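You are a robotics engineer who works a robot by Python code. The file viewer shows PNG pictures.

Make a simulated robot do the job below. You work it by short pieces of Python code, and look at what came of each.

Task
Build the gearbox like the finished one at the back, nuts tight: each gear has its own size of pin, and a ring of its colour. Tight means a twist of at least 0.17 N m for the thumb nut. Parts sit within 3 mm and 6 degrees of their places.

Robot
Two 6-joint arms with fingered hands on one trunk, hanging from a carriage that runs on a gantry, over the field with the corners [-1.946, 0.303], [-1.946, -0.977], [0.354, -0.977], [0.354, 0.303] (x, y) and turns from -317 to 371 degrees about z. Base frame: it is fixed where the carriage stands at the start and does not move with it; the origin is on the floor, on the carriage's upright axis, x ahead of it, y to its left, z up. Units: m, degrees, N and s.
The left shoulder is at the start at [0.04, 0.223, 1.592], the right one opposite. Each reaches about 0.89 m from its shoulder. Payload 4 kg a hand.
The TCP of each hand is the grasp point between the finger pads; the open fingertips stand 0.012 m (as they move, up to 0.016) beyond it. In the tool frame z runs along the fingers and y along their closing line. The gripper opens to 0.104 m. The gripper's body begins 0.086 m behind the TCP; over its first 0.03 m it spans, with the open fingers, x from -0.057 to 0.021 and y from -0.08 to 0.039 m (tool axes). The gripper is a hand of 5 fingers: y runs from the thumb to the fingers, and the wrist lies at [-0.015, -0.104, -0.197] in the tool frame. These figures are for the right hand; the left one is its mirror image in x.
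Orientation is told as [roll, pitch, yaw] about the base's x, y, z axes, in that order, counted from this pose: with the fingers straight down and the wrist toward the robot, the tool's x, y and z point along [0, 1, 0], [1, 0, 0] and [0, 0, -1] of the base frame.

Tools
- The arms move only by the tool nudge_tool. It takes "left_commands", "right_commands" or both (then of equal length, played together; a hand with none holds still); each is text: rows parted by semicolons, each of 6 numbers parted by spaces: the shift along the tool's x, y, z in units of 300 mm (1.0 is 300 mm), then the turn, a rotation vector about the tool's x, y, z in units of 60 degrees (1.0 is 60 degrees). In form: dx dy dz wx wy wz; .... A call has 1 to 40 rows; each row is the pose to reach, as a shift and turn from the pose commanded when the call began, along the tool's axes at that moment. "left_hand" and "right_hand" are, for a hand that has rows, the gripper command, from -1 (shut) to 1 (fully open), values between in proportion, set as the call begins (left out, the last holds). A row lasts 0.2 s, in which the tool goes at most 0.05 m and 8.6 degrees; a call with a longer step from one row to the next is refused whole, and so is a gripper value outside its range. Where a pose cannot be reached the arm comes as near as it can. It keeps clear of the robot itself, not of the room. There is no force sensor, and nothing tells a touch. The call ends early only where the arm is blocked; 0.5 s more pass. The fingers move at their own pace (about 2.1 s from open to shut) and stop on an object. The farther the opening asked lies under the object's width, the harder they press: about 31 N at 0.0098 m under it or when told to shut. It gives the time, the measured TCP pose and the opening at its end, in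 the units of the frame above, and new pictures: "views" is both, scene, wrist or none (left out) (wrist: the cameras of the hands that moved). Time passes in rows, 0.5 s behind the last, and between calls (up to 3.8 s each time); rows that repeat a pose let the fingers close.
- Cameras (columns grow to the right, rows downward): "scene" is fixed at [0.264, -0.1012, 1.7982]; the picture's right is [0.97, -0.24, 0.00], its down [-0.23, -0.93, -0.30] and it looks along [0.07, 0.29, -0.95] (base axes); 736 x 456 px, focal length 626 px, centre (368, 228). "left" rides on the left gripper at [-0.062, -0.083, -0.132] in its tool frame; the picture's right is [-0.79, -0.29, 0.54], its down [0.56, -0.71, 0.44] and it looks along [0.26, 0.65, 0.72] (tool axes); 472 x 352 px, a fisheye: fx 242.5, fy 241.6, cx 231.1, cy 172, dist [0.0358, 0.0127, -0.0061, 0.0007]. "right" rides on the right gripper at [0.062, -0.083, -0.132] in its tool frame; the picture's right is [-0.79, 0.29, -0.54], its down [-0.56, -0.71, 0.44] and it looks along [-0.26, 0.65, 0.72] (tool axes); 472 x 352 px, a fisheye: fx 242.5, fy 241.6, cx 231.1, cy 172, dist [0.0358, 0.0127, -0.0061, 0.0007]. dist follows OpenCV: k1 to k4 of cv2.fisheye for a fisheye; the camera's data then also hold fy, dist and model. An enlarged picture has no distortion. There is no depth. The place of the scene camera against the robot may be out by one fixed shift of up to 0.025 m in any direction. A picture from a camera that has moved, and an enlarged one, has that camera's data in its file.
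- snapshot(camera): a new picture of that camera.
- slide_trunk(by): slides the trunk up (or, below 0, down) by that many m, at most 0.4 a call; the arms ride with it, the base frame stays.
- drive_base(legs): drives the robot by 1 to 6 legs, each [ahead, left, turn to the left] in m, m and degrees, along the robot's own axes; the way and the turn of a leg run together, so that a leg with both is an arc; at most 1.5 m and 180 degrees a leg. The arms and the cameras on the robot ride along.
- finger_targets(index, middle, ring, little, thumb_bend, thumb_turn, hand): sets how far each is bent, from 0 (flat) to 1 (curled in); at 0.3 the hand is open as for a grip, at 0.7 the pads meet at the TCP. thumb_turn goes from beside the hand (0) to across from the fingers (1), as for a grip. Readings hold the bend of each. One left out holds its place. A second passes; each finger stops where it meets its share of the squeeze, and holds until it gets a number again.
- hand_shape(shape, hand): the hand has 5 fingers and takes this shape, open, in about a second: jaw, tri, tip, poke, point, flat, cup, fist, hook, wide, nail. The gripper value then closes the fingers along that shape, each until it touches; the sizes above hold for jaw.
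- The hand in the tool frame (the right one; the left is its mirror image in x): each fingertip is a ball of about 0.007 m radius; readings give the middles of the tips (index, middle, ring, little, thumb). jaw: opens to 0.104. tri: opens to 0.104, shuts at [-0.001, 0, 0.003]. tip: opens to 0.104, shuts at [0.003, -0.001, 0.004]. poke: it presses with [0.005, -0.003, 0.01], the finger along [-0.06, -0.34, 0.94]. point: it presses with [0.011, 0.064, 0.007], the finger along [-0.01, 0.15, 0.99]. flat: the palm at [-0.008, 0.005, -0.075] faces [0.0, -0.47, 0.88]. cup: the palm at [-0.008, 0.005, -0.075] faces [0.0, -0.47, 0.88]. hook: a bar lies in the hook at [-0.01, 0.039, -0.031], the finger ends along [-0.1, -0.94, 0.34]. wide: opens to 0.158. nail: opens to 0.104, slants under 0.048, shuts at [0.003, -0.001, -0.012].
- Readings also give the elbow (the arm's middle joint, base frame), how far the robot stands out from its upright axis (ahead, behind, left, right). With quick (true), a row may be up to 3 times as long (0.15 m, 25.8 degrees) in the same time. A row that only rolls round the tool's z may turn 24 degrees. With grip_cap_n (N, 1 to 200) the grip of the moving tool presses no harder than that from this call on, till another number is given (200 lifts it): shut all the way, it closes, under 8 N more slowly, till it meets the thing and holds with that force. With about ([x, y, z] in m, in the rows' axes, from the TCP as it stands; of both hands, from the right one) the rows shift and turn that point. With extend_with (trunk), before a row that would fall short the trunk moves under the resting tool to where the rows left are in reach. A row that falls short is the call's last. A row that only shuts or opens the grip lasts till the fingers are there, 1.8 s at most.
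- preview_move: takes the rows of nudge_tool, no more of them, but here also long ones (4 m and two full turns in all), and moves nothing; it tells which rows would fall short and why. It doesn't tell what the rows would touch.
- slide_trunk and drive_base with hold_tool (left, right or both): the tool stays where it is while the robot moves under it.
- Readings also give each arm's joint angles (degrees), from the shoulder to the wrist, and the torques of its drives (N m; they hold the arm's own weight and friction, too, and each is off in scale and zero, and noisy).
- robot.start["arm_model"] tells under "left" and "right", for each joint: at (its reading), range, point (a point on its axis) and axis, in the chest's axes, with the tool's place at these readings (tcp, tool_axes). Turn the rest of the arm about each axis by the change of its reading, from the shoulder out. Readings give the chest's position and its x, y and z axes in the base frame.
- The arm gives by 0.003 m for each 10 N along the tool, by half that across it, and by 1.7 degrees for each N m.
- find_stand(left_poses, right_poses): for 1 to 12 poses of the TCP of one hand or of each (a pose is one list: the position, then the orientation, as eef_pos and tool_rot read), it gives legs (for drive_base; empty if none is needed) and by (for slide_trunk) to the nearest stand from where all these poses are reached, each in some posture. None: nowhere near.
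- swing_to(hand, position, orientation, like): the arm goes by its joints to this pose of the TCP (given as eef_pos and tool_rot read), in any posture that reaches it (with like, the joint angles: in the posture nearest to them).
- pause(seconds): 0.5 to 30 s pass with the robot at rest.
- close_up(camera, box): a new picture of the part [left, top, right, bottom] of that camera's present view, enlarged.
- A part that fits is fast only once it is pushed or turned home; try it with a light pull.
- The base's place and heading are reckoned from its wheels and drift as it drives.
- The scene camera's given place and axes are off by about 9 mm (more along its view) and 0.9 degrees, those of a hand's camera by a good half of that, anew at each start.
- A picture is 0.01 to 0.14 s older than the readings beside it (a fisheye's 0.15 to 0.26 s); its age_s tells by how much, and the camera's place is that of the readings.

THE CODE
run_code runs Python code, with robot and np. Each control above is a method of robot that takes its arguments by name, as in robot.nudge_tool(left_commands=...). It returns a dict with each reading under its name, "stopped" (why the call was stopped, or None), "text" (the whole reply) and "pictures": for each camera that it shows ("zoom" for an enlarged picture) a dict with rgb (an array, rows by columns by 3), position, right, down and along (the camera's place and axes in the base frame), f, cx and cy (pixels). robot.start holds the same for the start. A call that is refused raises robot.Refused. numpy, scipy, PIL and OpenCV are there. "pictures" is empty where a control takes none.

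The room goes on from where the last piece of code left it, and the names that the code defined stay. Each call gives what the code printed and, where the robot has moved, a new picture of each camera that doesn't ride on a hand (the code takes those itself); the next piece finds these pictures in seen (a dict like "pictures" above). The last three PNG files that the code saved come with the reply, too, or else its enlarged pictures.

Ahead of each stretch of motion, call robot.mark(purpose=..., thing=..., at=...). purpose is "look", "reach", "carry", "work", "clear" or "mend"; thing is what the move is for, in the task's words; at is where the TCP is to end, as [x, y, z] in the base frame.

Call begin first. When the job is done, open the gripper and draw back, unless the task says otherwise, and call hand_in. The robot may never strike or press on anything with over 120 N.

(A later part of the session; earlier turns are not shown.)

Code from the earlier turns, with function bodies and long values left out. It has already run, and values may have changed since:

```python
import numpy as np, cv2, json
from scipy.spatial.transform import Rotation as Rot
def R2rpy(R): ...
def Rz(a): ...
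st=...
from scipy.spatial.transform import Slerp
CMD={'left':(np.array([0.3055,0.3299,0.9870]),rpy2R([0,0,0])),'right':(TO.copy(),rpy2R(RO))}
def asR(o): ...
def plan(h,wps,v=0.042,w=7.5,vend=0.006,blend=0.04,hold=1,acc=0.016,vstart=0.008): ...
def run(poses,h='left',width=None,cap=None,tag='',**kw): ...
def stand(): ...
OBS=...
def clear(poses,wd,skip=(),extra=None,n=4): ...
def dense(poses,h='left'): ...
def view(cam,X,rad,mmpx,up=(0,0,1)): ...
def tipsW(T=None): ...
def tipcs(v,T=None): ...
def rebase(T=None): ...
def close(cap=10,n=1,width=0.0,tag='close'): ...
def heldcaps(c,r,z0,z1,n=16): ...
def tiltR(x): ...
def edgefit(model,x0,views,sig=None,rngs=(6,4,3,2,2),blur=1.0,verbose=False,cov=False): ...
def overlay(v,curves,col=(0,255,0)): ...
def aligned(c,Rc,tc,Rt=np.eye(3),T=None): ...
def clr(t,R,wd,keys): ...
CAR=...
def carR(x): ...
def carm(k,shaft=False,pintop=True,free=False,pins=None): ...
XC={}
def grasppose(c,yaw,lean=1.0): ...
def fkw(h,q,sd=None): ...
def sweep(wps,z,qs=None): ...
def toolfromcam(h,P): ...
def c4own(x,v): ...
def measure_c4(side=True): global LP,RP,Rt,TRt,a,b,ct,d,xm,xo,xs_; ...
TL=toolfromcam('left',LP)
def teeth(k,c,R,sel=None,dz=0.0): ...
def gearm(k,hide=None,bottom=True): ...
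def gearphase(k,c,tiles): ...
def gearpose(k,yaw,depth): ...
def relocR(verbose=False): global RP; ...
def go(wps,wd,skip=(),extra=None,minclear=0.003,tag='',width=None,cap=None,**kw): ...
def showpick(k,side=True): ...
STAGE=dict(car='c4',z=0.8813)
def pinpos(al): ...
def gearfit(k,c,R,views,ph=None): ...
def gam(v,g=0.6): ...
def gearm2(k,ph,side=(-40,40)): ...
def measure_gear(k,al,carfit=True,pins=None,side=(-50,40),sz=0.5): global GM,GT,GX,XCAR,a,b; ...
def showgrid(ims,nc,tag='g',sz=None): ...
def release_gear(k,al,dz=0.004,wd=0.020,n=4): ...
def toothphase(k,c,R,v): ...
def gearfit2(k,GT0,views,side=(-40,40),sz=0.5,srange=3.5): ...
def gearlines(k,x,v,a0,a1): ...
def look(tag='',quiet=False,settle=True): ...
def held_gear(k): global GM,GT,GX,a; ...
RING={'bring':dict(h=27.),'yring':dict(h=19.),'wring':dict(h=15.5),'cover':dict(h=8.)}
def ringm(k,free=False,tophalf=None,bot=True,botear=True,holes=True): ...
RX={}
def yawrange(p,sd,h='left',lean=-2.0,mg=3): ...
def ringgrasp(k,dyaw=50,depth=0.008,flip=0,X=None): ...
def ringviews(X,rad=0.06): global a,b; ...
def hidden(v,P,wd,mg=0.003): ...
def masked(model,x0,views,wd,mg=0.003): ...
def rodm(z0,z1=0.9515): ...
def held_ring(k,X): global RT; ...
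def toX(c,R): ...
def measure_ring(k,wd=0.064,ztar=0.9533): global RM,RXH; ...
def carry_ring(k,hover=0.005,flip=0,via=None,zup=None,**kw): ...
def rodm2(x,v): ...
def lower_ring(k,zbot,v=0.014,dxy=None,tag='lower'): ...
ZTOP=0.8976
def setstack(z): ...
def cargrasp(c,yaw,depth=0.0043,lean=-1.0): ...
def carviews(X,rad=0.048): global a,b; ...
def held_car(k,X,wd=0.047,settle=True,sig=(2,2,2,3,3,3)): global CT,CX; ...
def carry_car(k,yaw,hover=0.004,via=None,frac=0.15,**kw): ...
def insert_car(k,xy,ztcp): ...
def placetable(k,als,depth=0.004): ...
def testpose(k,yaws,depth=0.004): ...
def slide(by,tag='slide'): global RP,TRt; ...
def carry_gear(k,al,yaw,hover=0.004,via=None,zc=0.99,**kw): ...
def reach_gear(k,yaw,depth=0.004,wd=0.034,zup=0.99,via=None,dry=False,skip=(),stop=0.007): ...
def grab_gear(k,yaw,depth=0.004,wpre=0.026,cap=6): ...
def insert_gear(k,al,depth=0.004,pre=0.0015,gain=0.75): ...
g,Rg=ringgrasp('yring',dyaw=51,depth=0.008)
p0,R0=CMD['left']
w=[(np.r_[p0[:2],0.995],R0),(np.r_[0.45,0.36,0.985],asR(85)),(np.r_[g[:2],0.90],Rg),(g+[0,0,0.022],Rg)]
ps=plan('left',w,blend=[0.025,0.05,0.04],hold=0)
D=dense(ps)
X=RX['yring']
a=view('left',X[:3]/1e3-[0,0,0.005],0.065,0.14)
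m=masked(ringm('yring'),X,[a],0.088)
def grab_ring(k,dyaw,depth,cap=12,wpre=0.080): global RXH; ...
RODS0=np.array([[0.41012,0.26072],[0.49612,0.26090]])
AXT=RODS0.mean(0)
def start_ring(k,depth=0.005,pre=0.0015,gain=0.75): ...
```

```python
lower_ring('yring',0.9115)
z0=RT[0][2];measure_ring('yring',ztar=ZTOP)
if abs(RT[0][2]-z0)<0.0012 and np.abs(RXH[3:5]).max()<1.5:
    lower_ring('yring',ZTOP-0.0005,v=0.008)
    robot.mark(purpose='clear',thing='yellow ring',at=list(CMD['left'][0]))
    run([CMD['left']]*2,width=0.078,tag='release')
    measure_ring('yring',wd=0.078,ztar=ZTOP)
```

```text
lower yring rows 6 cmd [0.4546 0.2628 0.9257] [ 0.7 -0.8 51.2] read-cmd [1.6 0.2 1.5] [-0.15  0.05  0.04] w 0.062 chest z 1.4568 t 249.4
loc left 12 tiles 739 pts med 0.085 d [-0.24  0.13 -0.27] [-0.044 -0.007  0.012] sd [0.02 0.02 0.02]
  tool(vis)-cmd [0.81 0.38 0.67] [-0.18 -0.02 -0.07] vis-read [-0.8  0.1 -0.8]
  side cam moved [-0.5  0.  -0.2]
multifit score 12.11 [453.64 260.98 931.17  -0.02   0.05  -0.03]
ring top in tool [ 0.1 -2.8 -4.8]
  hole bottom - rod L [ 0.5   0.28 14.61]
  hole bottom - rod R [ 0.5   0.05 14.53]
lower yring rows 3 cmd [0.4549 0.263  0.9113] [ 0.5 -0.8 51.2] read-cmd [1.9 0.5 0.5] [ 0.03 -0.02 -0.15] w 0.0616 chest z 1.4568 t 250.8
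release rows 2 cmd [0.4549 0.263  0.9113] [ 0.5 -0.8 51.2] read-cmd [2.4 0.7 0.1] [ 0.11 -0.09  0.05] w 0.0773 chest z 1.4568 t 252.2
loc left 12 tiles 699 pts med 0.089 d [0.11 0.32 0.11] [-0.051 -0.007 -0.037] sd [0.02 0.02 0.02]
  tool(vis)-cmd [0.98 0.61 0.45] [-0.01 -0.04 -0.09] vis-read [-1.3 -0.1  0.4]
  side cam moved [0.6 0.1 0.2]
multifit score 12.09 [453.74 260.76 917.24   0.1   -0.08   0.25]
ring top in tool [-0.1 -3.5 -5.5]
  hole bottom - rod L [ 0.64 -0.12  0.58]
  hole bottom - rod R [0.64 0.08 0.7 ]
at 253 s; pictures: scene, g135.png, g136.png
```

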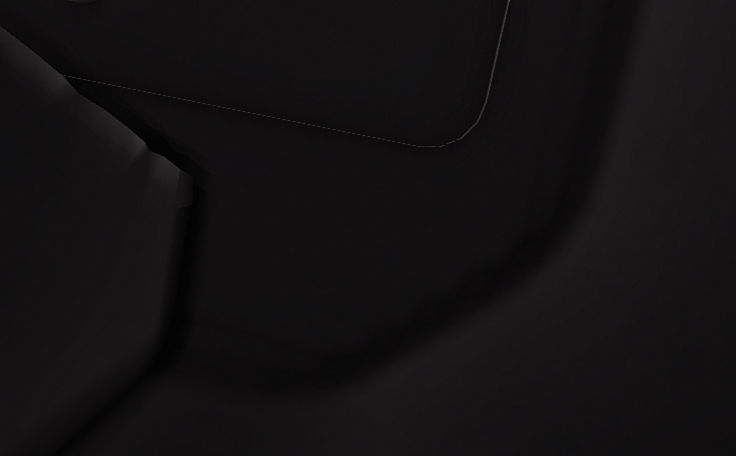

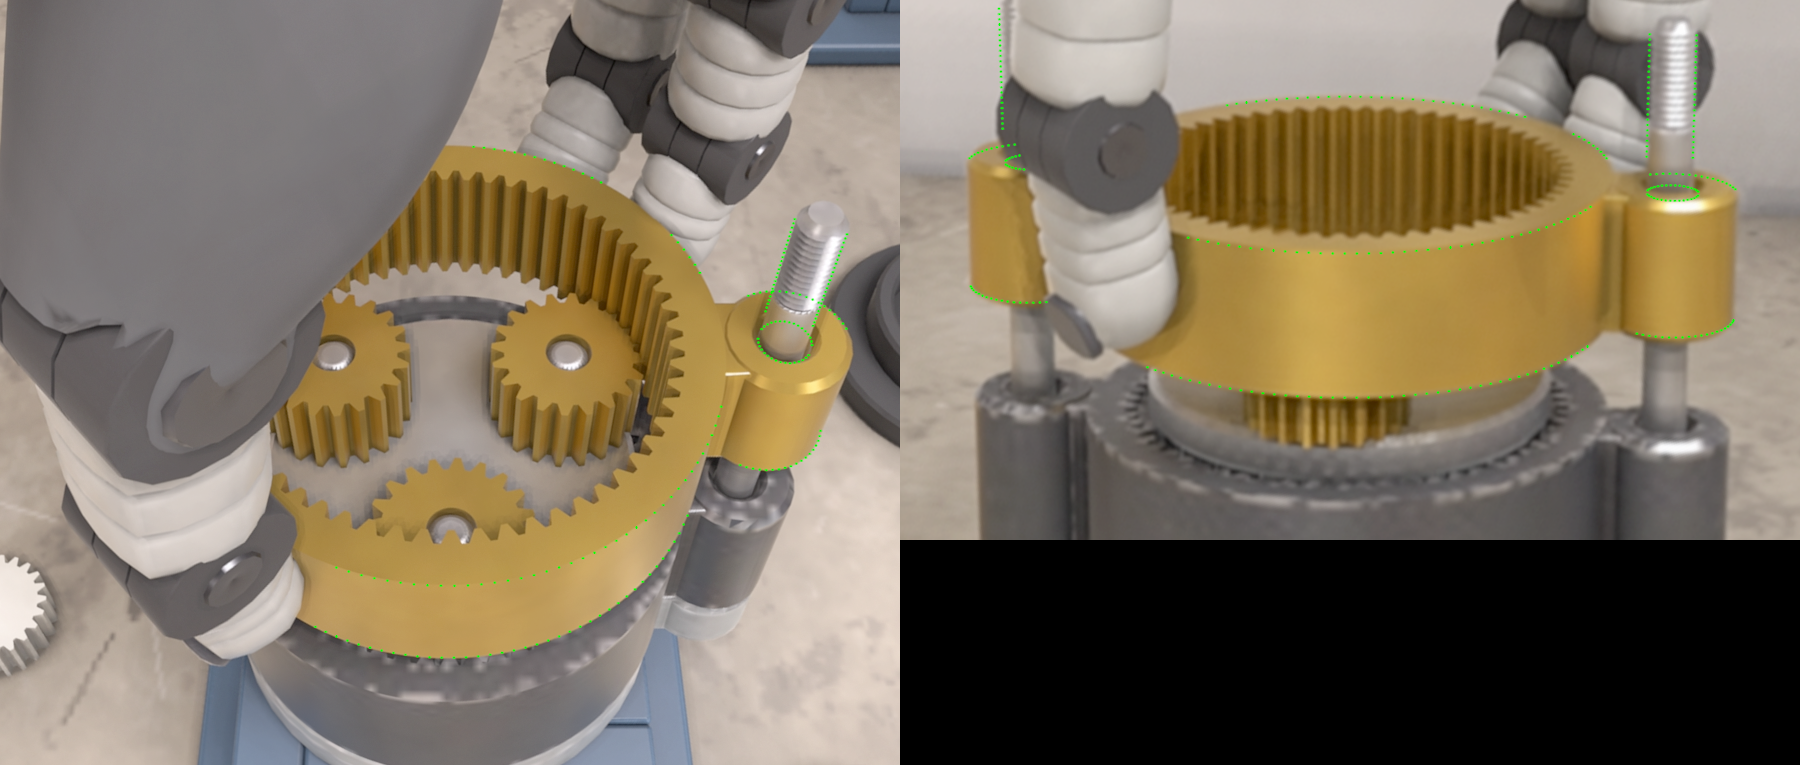

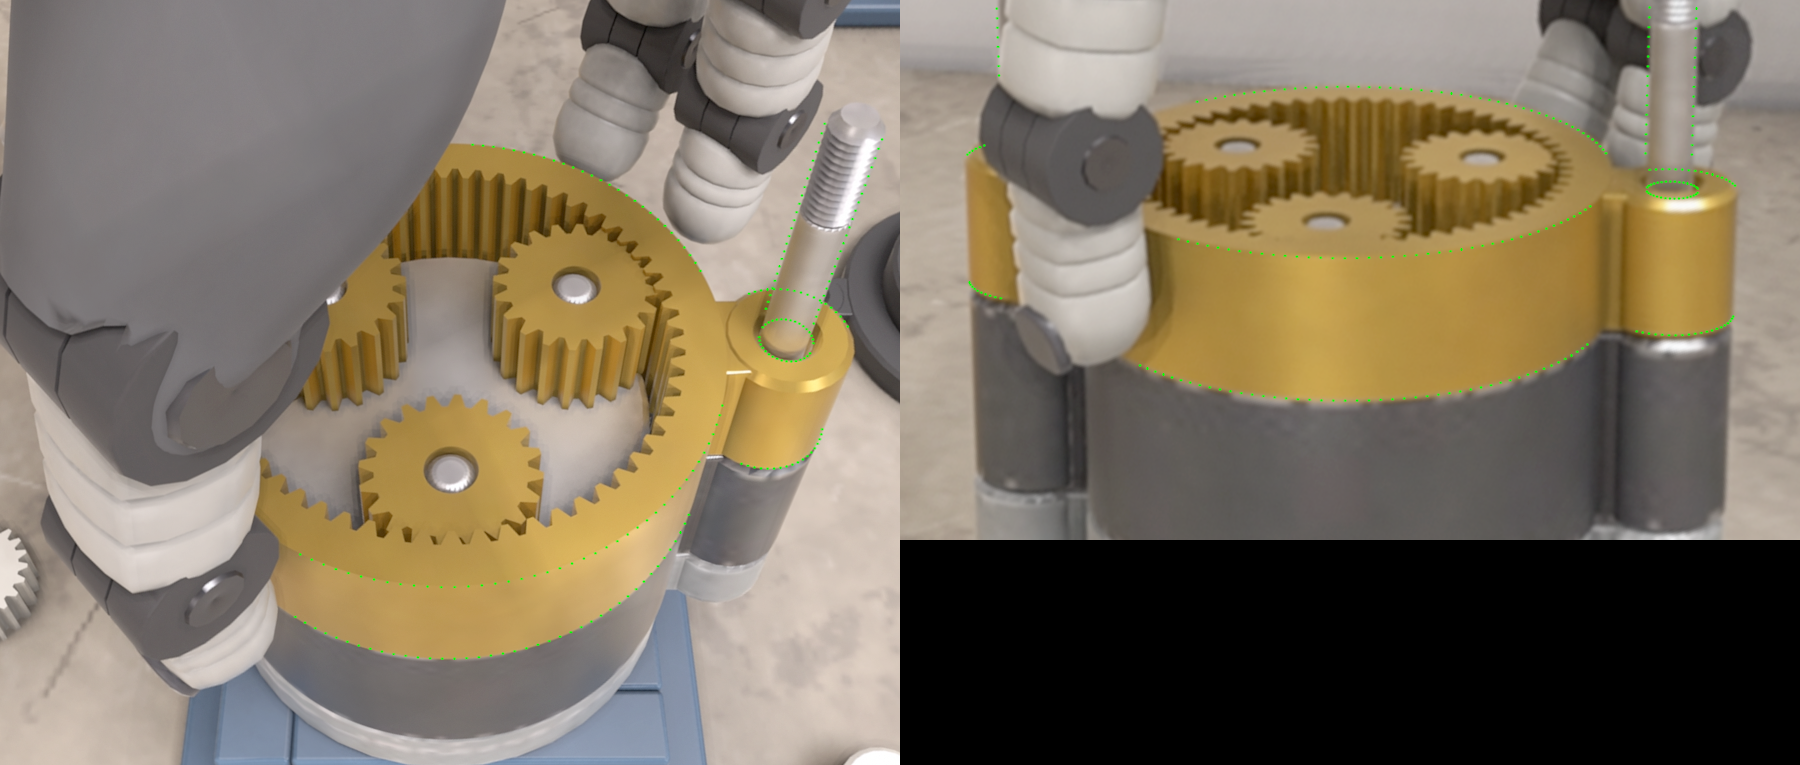

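```python
for k in('carrier','gy29','gy149','gy269'): OBS.pop(k,None)
ZTOP=0.9169;setstack(ZTOP)
g,Rg=cargrasp(XC['c3s'][:3]/1e3,74);p0,R0=CMD['left']
w=[(np.r_[p0[:2],0.995],R0),([0.33,0.268,0.98],asR(60)),(np.r_[g[:2]+[0.01,0],0.89],Rg),(g+[0,0,0.008],Rg)]
robot.mark(purpose='reach',thing='carrier with thin pins',at=list(g))
go(w,0.072,skip=('c3s','stack'),width=0.072,blend=[0.02,0.045,0.04],w=8.3,hold=0,tag='reach c3s')
look('c3s pre');relocR()
X=XC['c3s'][:6].copy();vs=carviews(X);m=masked(carm('c3s'),X,vs,0.072)
X=edgefit(m,X,vs,sig=[2,2,1,.2,.2,3],rngs=(6,4,3,2),verbose=True);XP=X
showgrid([gam(overlay(v,m(X,v)+tipcs(v)),0.8) for v in vs],2)
```

```text
ik: err 0.0000 margin 8.8 maxstep 8.0 min|j6| 47 end [-53.   8.  97. -47. -47. 113.]
clear: rodR 12.6(index), earR 13.2(index), rodL 19.4(ring), earL 20.3(thumb)
reach c3s rows 15 cmd [0.0979 0.2871 0.8252] [ 0. -1. 74.] read-cmd [ 0.9 -0.  -0.5] [0.22 0.04 0.2 ] w 0.0709 chest z 1.4568 t 256.2
loc left 13 tiles 642 pts med 0.133 d [-0.53 -0.54 -0.67] [ 0.021 -0.068  0.125] sd [0.01 0.01 0.01]
  tool(vis)-cmd [-0.32 -0.31 -0.84] [ 0.23 -0.06  0.25] vis-read [-1.1 -0.3 -0.3]
  side cam moved [-0.  0. -0.]
fit [ 97.06 285.8  817.58  -0.27   0.33  49.68] sd [0.01 0.02 0.02 0.04 0.05 0.05] rms 0.63 used [0.74, 0.77]
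at 257 s; pictures: scene, g137.png
```

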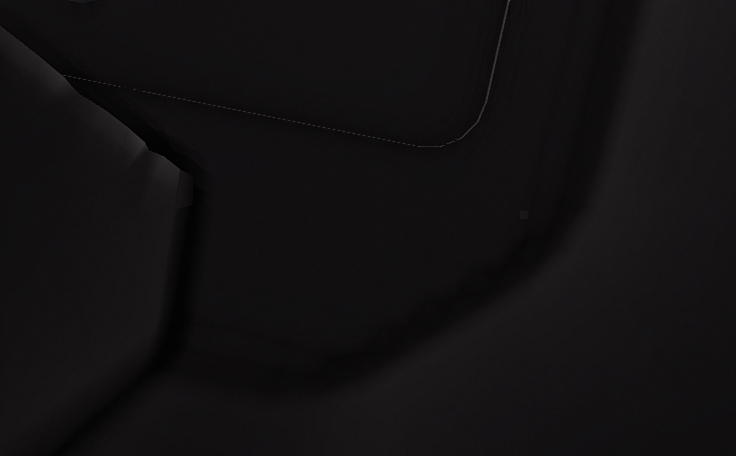

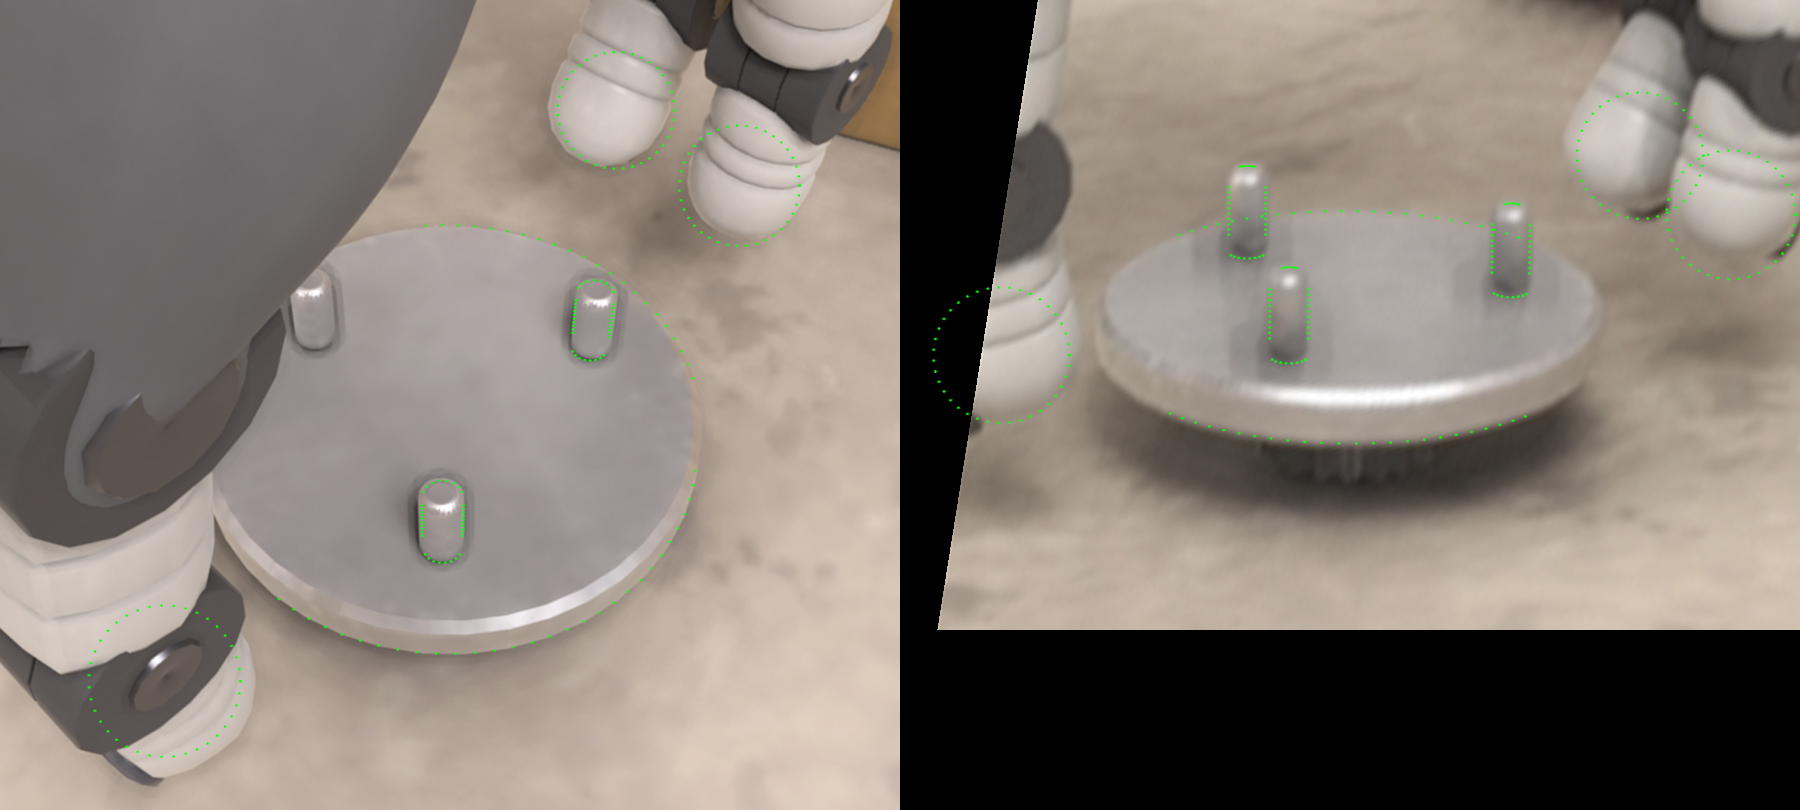

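```python
rebase();g,Rg=cargrasp(XP[:3]/1e3,74)
run(plan('left',[(g,Rg)],hold=0,vend=0.003,v=0.006),width=0.057,tag='down')
look('c3s at');hts=(tipsW()[[0,1,4]]*1e3-XP[:3]);print(hts.round(1))
dz=-4.3-hts[:,2].mean()
if abs(dz)>0.6: t,R=CMD['left'];run([(t+[0,0,dz/1e3*0.8],R)]*4,width=0.0,cap=7,tag='close')
else: close(7,n=4)
OBS.pop('c3s')
held_car('c3s',XP,settle=False)
```

```text
down rows 2 cmd [0.0977 0.2871 0.817 ] [ 0. -1. 74.] read-cmd [2.4 1.5 0.8] [0.22 0.04 0.1 ] w 0.0571 chest z 1.4568 t 257.5
loc left 13 tiles 617 pts med 0.137 d [ 0.07 -0.54 -0.41] [0.033 0.044 0.438] sd [0.01 0.01 0.01]
  tool(vis)-cmd [ 0.28 -0.4   0.63] [ 0.23 -0.06  0.23] vis-read [-2.  -1.7 -0.2]
[[ 18.3  32.2  -3.7]
 [  0.7  36.5  -2.9]
 [ -8.7 -34.6  -3.8]]
close rows 4 cmd [0.0977 0.2871 0.8163] [ 0. -1. 74.] read-cmd [2.4 1.4 1.5] [ 0.19 -0.06 -0.3 ] w 0.0465 chest z 1.4568 t 259.6
loc left 13 tiles 625 pts med 0.136 d [-0.74 -0.81 -0.05] [ 0.008  0.011 -0.037] sd [0.01 0.01 0.01]
  tool(vis)-cmd [ 0.33 -0.28  1.24] [ 0.23 -0.07 -0.27] vis-read [-2.  -1.7 -0.2]
  side cam moved [0.1 0.  0. ]
multifit score 9.17 [ 97.23 286.39 817.61   0.05   0.37  50.3 ]
disc top in tool [ 0.7  -0.65 -0.04] tips in disc frame [-3.8 -3.6 -4.3] w 0.0465
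at 260 s; pictures: scene, g138.png
```

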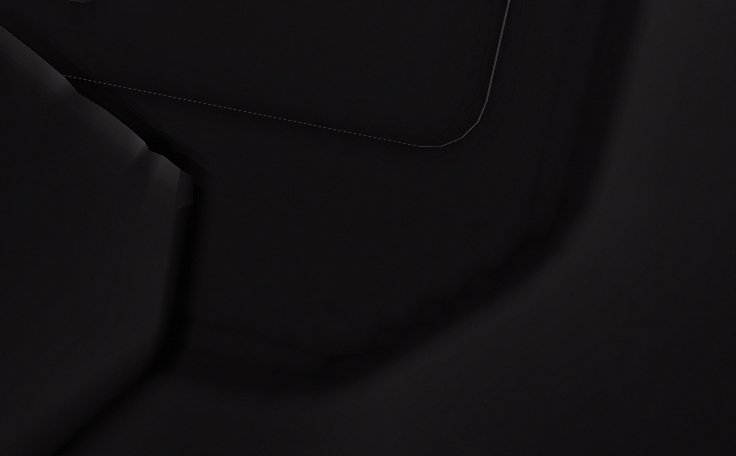

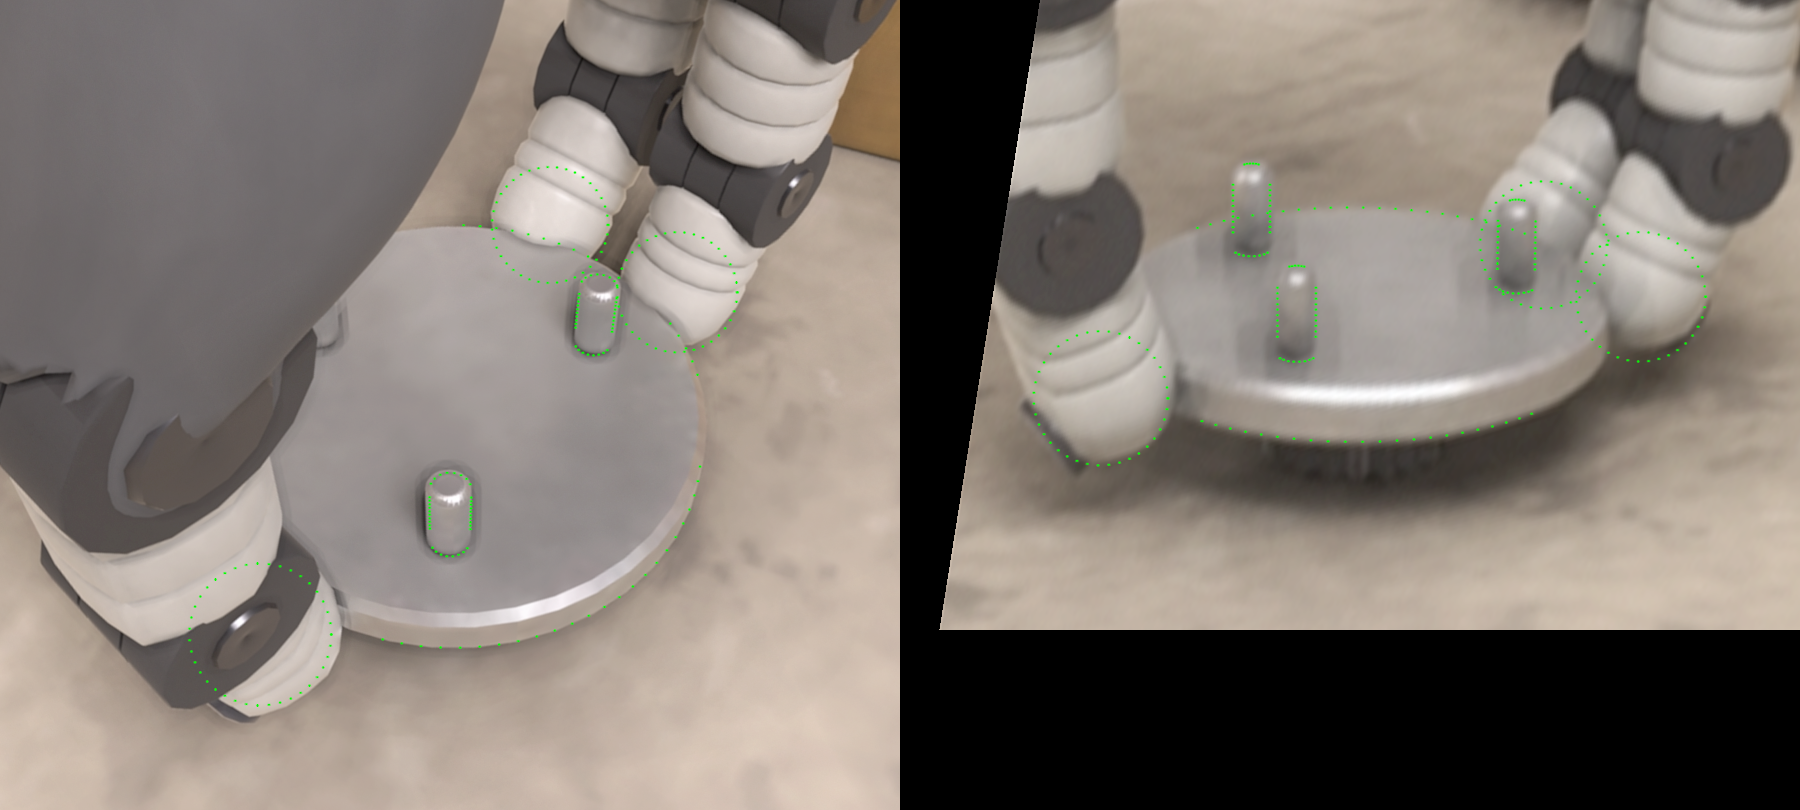

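```python
t,R=CMD['left'];robot.mark(purpose='carry',thing='carrier with thin pins',at=[AXT[0],AXT[1],0.93])
run([(t+[0,0,0.003],R),(t+[0,0,0.007],R)],tag='lift')
held_car('c3s',None)
assert CT[0][2]<0.0008
carry_car('c3s',55,frac=0.2)
held_car('c3s',None)
print('sun bottom - axis',(CX[:3]/1e3-carR(CX)[:,2]*0.017-np.r_[AXT,ZTOP])*1e3)
```

```text
lift rows 2 cmd [0.0977 0.2871 0.8233] [ 0. -1. 74.] read-cmd [ 1.7 -0.7  3.5] [ 0.22  0.04 -0.3 ] w 0.0461 chest z 1.4568 t 260.5
loc left 13 tiles 644 pts med 0.131 d [-0.59 -1.52  0.07] [ 0.018 -0.064  0.047] sd [0.01 0.01 0.01]
  tool(vis)-cmd [-0.15 -1.73  1.76] [ 0.22 -0.06 -0.27] vis-read [-1.7 -1.  -1.7]
  side cam moved [-0.  -0.1 -0. ]
multifit score 8.65 [ 96.67 285.16 824.6    0.1    1.34  49.81]
disc top in tool [ 0.84 -0.47  0.49] tips in disc frame [-2.2 -3.1 -3.2] w 0.0461
ik: err 0.0001 margin 10.0 maxstep 5.4 min|j6| 48 end [ -7.   3. 100. -29. -70.  59.]
clear: stack 1.0(held), rodL 7.4(held), rodR 12.7(held), earR 17.3(held)
NOT RUN: every row is in reach
Traceback (most recent call last):
  File "code164", line 5, in <module>
    carry_car('c3s',55,frac=0.2)
    ~~~~~~~~~^^^^^^^^^^^^^^^^^^^
  File "code142", line 6, in carry_car
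    go(w,0.047,extra=(CT[0]+np.vstack([P,P2])@CT[1].T,np.r_[r,r2]),tag='carry '+k,v=0.028,w=7,acc=0.008,vstart=0.006,vend=0.004,blend=[0.05]*(len(w)-2)+[0.03],hold=0,**kw)
    ~~^^^^^^^^^^^^^^^^^^^^^^^^^^^^^^^^^^^^^^^^^^^^^^^^^^^^^^^^^^^^^^^^^^^^^^^^^^^^^^^^^^^^^^^^^^^^^^^^^^^^^^^^^^^^^^^^^^^^^^^^^^^^^^^^^^^^^^^^^^^^^^^^^^^^^^^^^^^^^^^^^^^^^
  File "code89", line 15, in go
    if 'fall short' in t or o[0][1][0]<minclear: print('NOT RUN:',t);raise RuntimeError('path refused')
                                                                     ^^^^^^^^^^^^^^^^^^^^^^^^^^^^^^^^^^
RuntimeError: path refused
at 261 s; pictures: scene, g139.png
```

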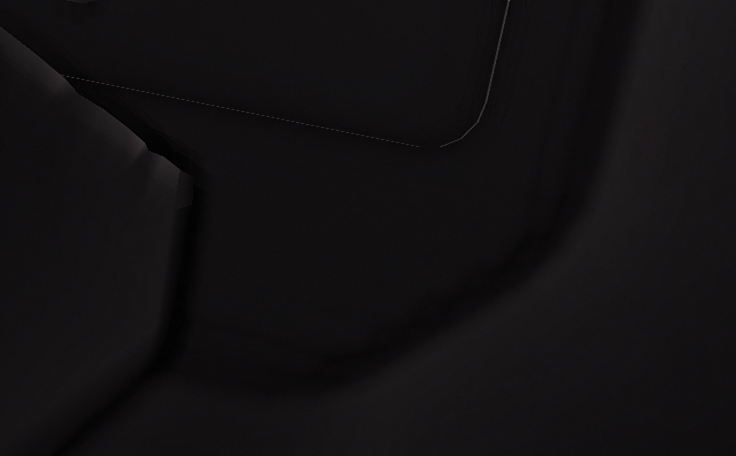

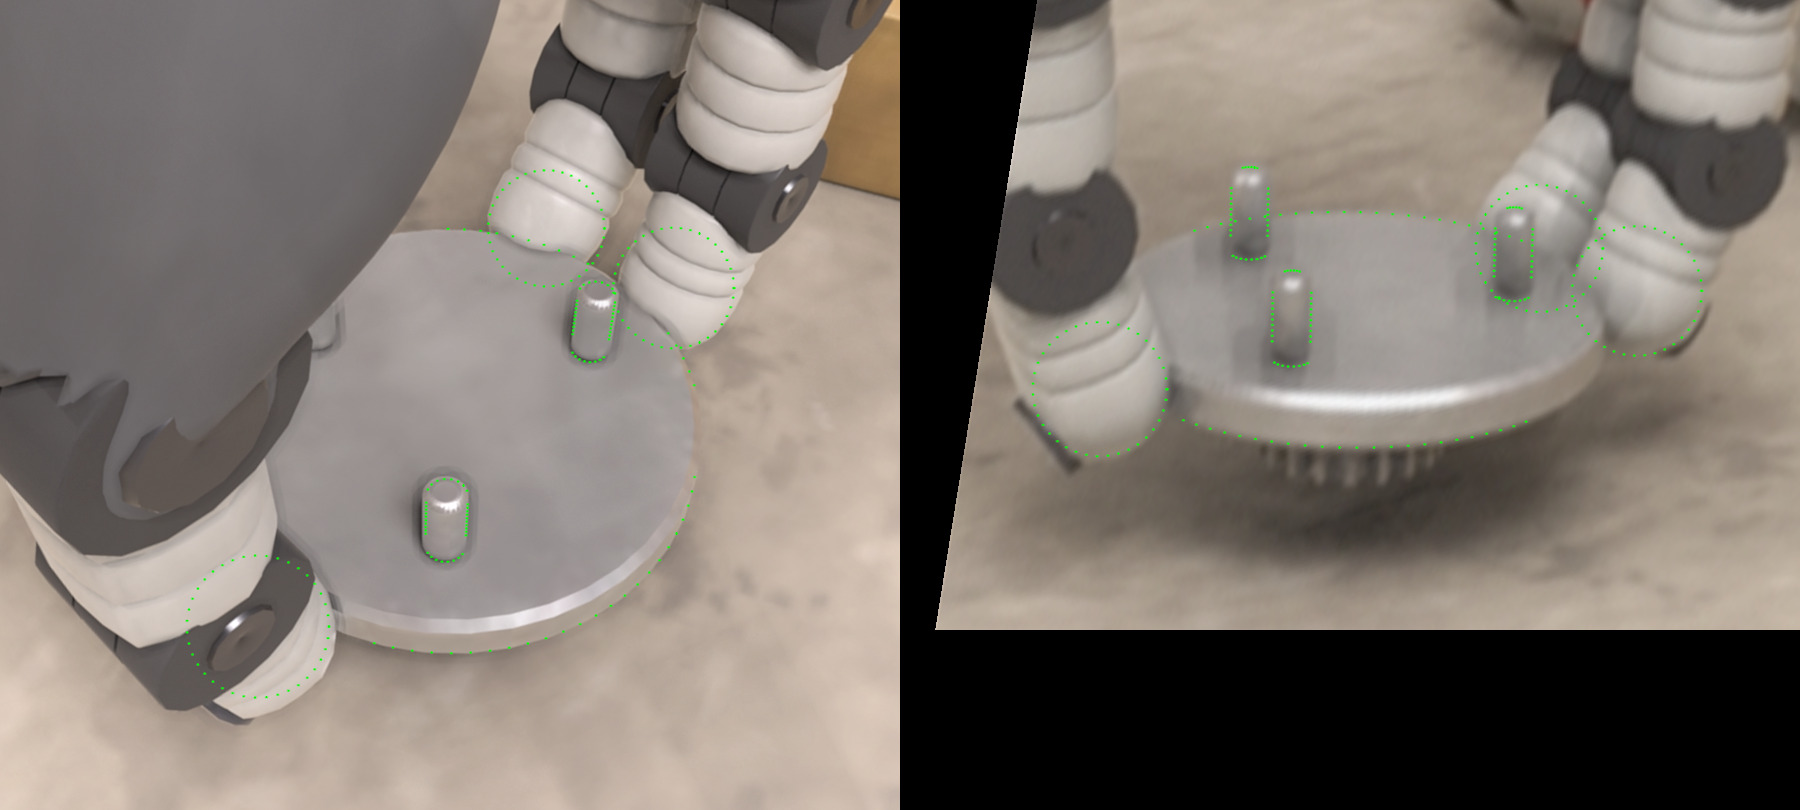

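```python
def carry_car(k,yaw,hover=0.004,via=None,frac=0.15,**kw):
    C=CAR[k];R0c=tiltR(CX[3:5]).T@TL[1];y0=R2rpy(R0c)[2];R=Rz(yaw-y0)@R0c;L=(C['sl']+6)/1e3;top=np.r_[AXT,ZTOP+hover+L];t=top-R@CT[0];p0,R0=CMD['left']
    Rm=Slerp([0,1],Rot.from_matrix([R0,R]))
    w=[(np.r_[p0[:2]+(t[:2]-p0[:2])*frac,0.945],Rm(0.45).as_matrix())]+(via or [])+[(np.r_[t[:2]+(p0[:2]-t[:2])*0.02,1.003],R),(t,R)]
    P,r=heldcaps([0,0,0],0.027,-0.006,0,24);P2,r2=heldcaps([0,0,0],0.011,-L,-0.005,12)
    go(w,0.047,extra=(CT[0]+np.vstack([P,P2])@CT[1].T,np.r_[r,r2]),tag='carry '+k,v=0.028,w=7,acc=0.008,vstart=0.006,vend=0.004,blend=[0.05]*(len(w)-2)+[0.03],hold=0,**kw)
carry_car('c3s',55,frac=0.2)
held_car('c3s',None)
print('sun bottom - axis',(CX[:3]/1e3-carR(CX)[:,2]*0.017-np.r_[AXT,ZTOP])*1e3)
```

```text
ik: err 0.0001 margin 10.1 maxstep 5.4 min|j6| 48 end [ -7.   3. 100. -29. -70.  59.]
clear: stack 4.0(held), rodL 11.1(held), rodR 12.7(held), earR 17.3(held)
carry c3s rows 21 cmd [0.4541 0.2607 0.9384] [-1.3 -1.5 55. ] read-cmd [ 3.5 -1.4  2. ] [-0.2 -0.1 -0.1] w 0.0469 chest z 1.4568 t 265.4
loc left 12 tiles 759 pts med 0.081 d [-0.42 -0.44  0.34] [-0.05  -0.066  0.001] sd [0.02 0.02 0.02]
  tool(vis)-cmd [ 1.21 -0.98  1.09] [-0.16 -0.19 -0.11] vis-read [-2.3  0.5 -1.1]
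  side cam moved [-0. -0. -0.]
multifit score 10.54 [454.52 259.57 939.42  -1.21  -1.14  30.64]
disc top in tool [ 0.52 -0.56  0.06] tips in disc frame [-2.7 -3.2 -3.8] w 0.0469
sun bottom - axis [ 1.7354 -1.6006  5.528 ]
at 266 s; pictures: scene, g140.png
```

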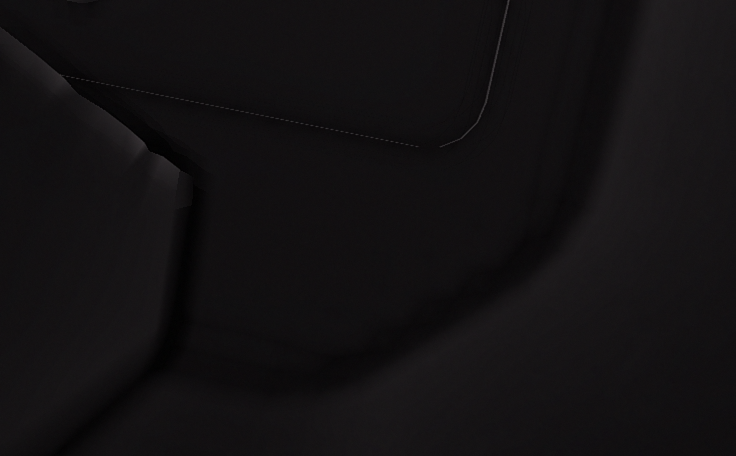

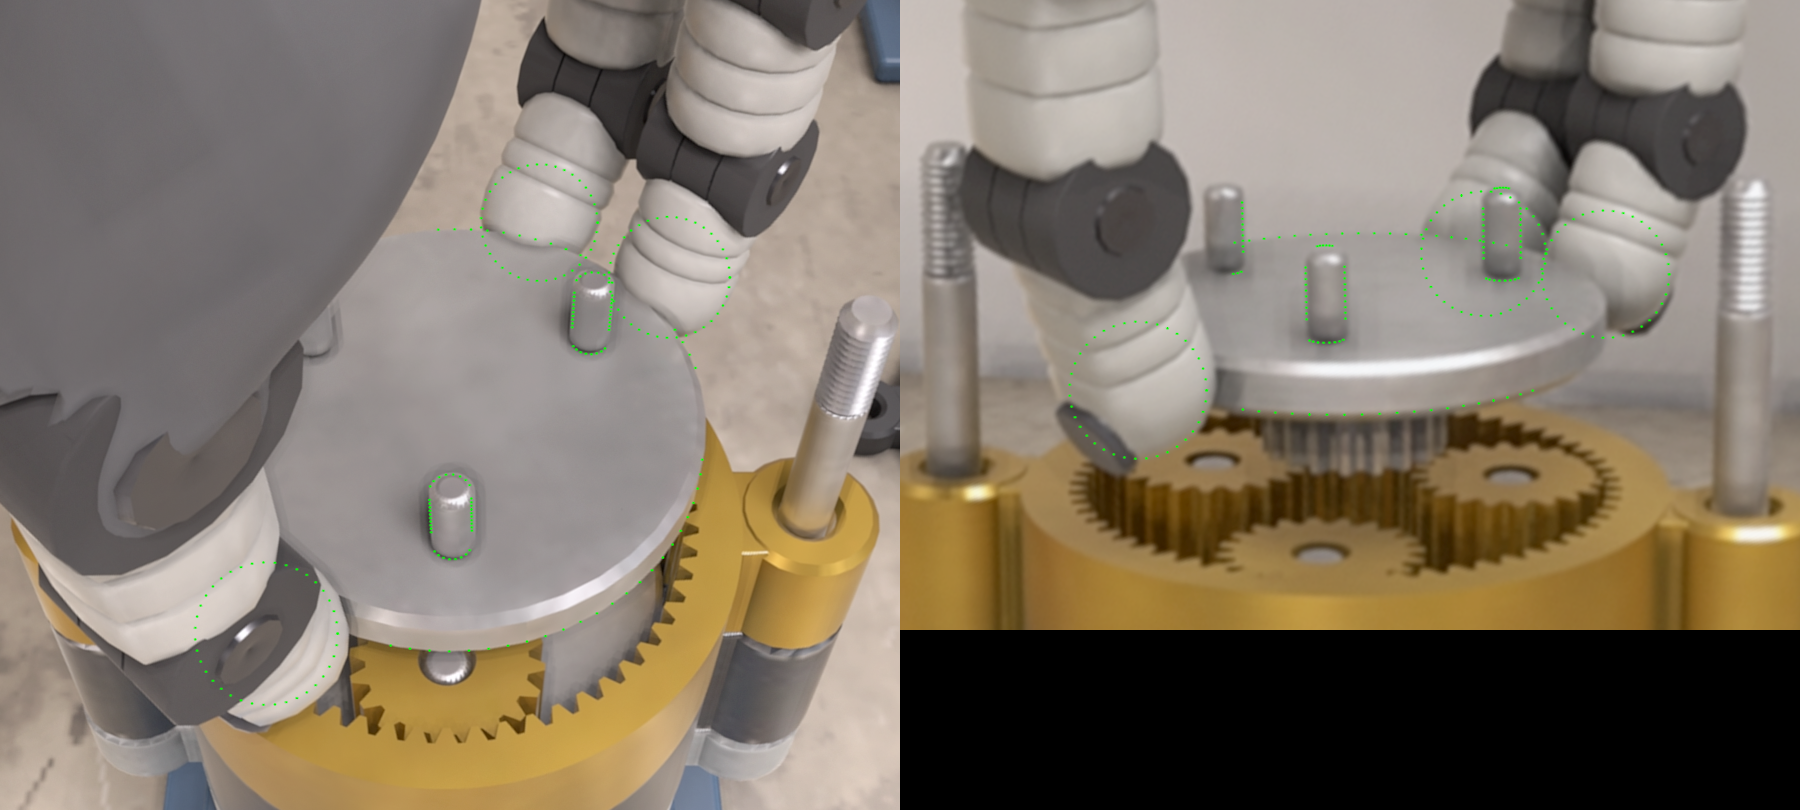

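```python
insert_car('c3s',[0.4536,0.2603],0.9298)
held_car('c3s',None)
print('sun bottom - axis',(CX[:3]/1e3-carR(CX)[:,2]*0.017-np.r_[AXT,ZTOP])*1e3)
```

```text
insert c3s rows 4 cmd [0.4544 0.2605 0.9298] [ 0.1 -1.8 54.9] read-cmd [ 0.1 -0.6  1.4] [ 0.17  0.28 -0.14] w 0.0469 chest z 1.4568 t 267.0
loc left 12 tiles 719 pts med 0.086 d [-0.8  -0.42 -0.24] [-0.036 -0.008 -0.022] sd [0.02 0.02 0.02]
  tool(vis)-cmd [-0.7  -0.47  0.1 ] [0.1  0.09 0.  ] vis-read [-0.9  0.2 -1.4]
  side cam moved [-0.  0. -0.]
multifit score 10.22 [452.97 259.95 929.67   0.37   0.48  30.81]
disc top in tool [ 0.54 -0.42  0.22] tips in disc frame [-2.4 -3.1 -3.7] w 0.0469
sun bottom - axis [-0.291  -0.7508 -4.2271]
at 268 s; pictures: scene, g141.png
```

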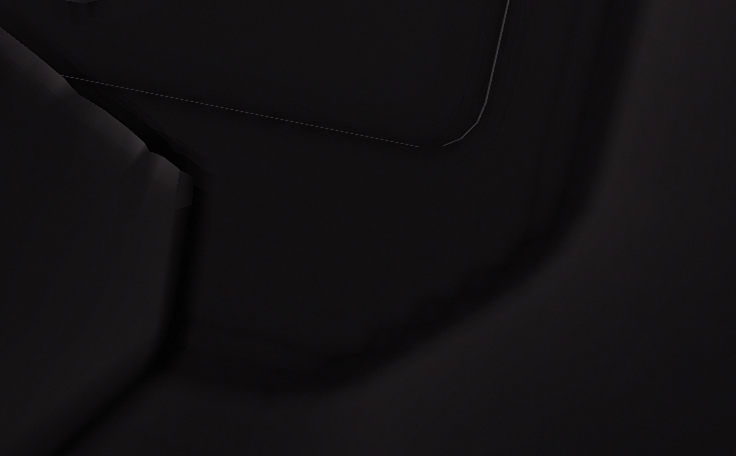

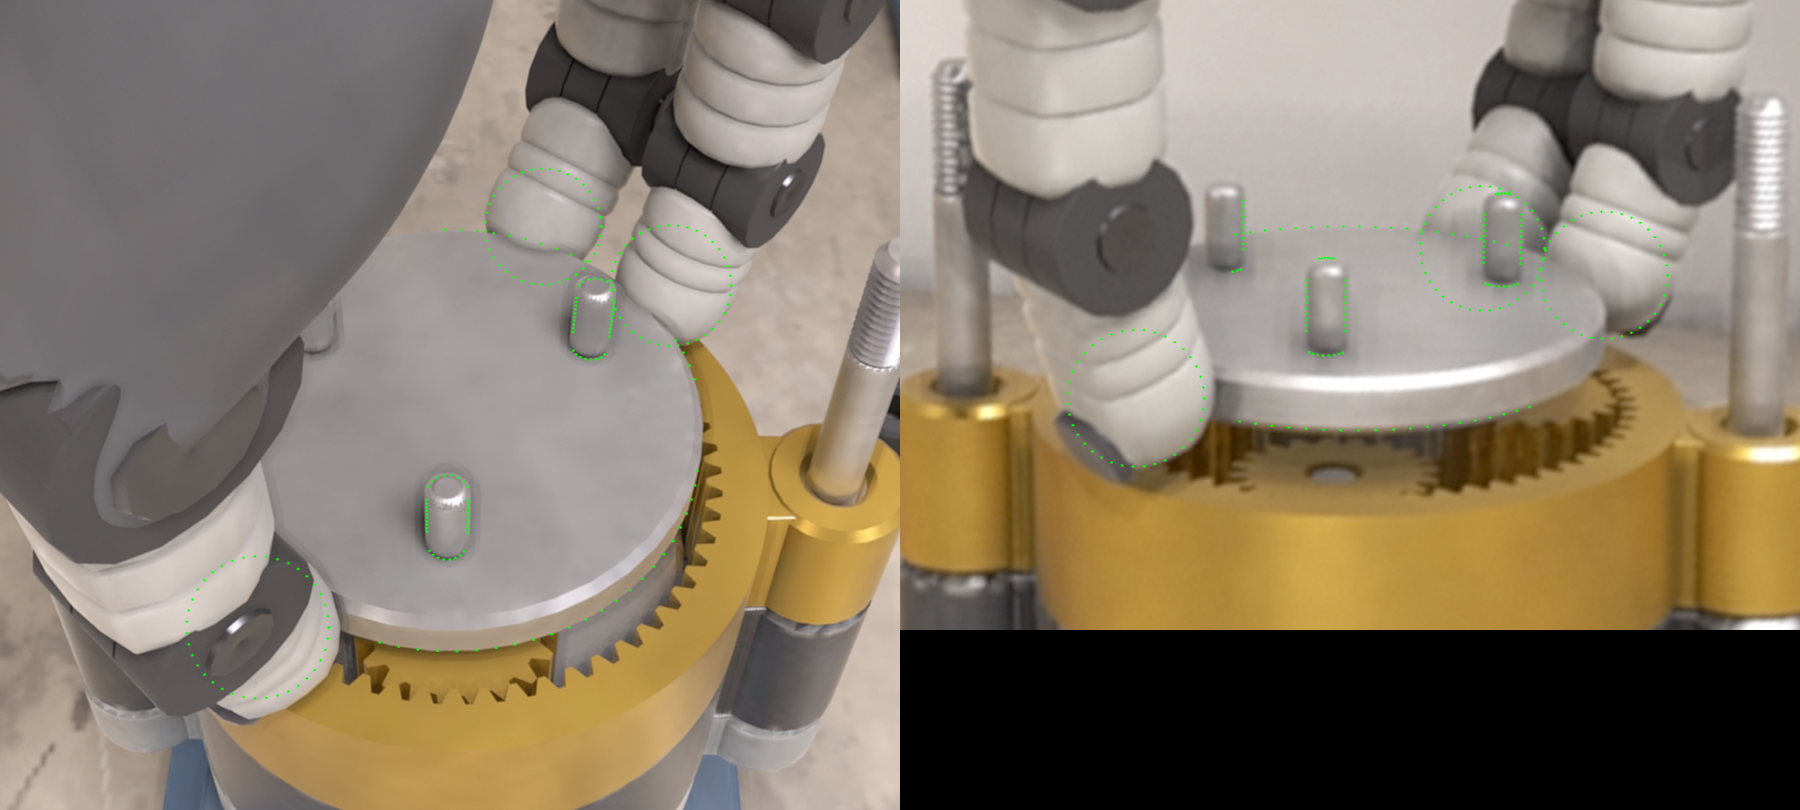

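```python
t,R=CMD['left'];robot.mark(purpose='clear',thing='carrier with thin pins',at=list(t))
run([(t+[0.0,0.0006,0],R)]*4,width=0.060,tag='release')
X=CX.copy();X[2]=923
held_car('c3s',X,wd=0.06,settle=False)
```

```text
release rows 4 cmd [0.4544 0.2611 0.9298] [ 0.1 -1.8 54.9] read-cmd [ 0.6 -0.7  2.6] [0.2  0.14 0.06] w 0.0598 chest z 1.4568 t 269.3
loc left 12 tiles 713 pts med 0.081 d [-0.73  0.08  0.06] [-0.03   0.016  0.005] sd [0.02 0.02 0.02]
  tool(vis)-cmd [-0.44  0.28  0.8 ] [0.11 0.08 0.  ] vis-read [-1.1  0.9 -1.8]
  side cam moved [0. 0. 0.]
multifit score 10.41 [453.16 260.51 922.52   0.28   0.39  31.52]
disc top in tool [ 0.11 -1.37  8.04] tips in disc frame [4.9 5.4 3.6] w 0.0598
at 269 s; pictures: scene, g142.png
```

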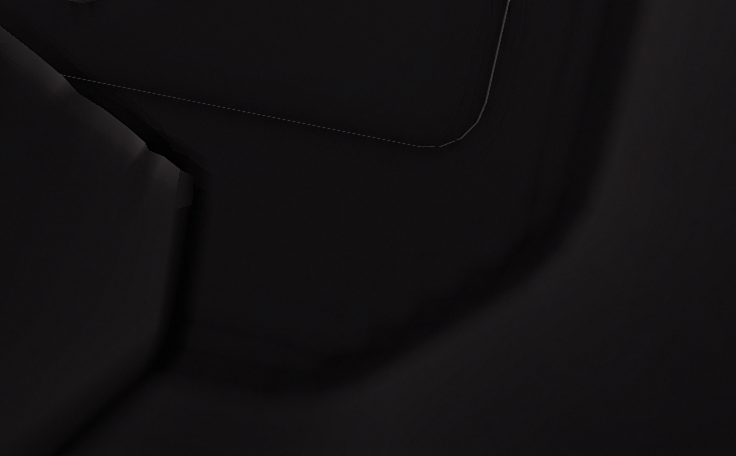

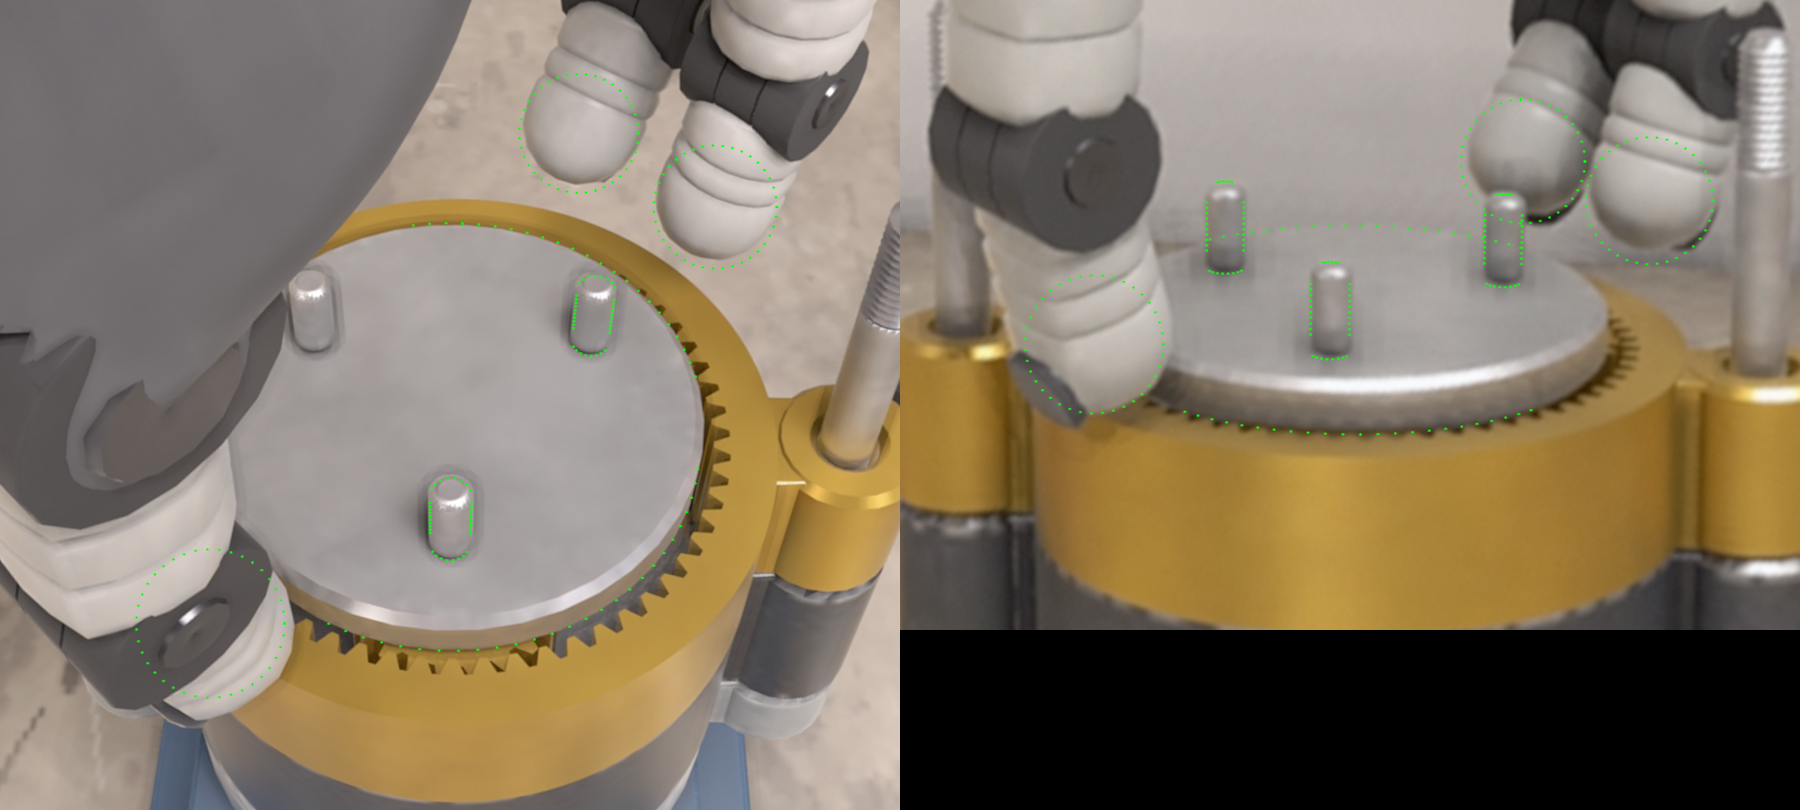

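```python
STAGE['car']='c3s';XCAR=CX.copy();XCAR[3:5]=[0.1,0.2]
OBS['carrier']=(XCAR[0]/1e3,XCAR[1]/1e3,0.027,XCAR[2]/1e3)
als=(31,151,271);yaws=list(range(-120,121,15));print('yaw      ',' '.join('%4d'%y for y in yaws))
for al in als:
    p=pinpos(al)
    for o in [['rodL','rodR']]+[[(*pinpos(a2)[:2],0.0125,0.9326)] for a2 in als if a2!=al]:
        out=[]
        for yaw in yaws:
            t,R=grasppose(p+[0,0,0.010-0.003-0.002],yaw,-2.0);out.append('%4.0f'%(min(clr(t,R,w_,o) for w_ in(0.014,0.024))*1e3))
        print(al,'rods' if o[0]=='rodL' else '%4.0f'%(np.degrees(np.arctan2(o[0][1]-AXT[1],o[0][0]-AXT[0]))%360),' '.join(out))
for k in('w1','w2','w3'):
    out=[]
    for yaw in yaws:
        g,R=gearpose(k,yaw,0.002);out.append('%4.0f'%(clr(g,R,0.036,[q for q in OBS if q!=k])*1e3))
    print(k,'      ',' '.join(out),yawrange(g+[0,0,0.07],stand()))
```

```text
yaw       -120 -105  -90  -75  -60  -45  -30  -15    0   15   30   45   60   75   90  105  120
31 rods   18   14    9    5   -1   -8   -9   -3   -8   -5    1    7   13   17   18   13    8
31  152    1    4    8   11    7    3   -2   -3   -3   -3   -2    3    7   11    7    3   -0
31  272   -2   -2   -2   -2    1    4    8   11    7    3   -2   -3   -3   -3   -2    3    7
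151 rods   -0    6   12   16   19   15    9    3   -4   -9   -4    3    9   15   19   15   10
151   31    7   11    7    3   -0   -2   -2   -2   -2   -2   -2   -2    1    4    8   11    7
151  272   -0   -2   -2   -2   -2   -2   -2   -2    1    4    8   11    7    3   -1   -3   -3
271 rods   18   25   27   24   18   12    8    7    0    0    7    8   10   16   22   16    8
271   31   -3   -3   -2    3    7   11    7    3   -0   -2   -2   -2   -2   -2   -2   -2    1
271  152    7    3   -2   -3   -3   -3   -2    3    7   11    7    3   -0   -2   -2   -2   -2
w1          -2   -6   -9   -4    0   -2   -6   -2    3    6    6    9   14   20   20   15    7 -120..140
w2          35   41   34   27   20   14   12   12   16   22   29   37   38   32   25   17   11 -130..30
w3          38   32   25   17   11    7    8   13   13   16   21   28   35   41   34   27   20 -140..-50,30..60,150..150
at 269 s; pictures: none, as the robot has not moved
```

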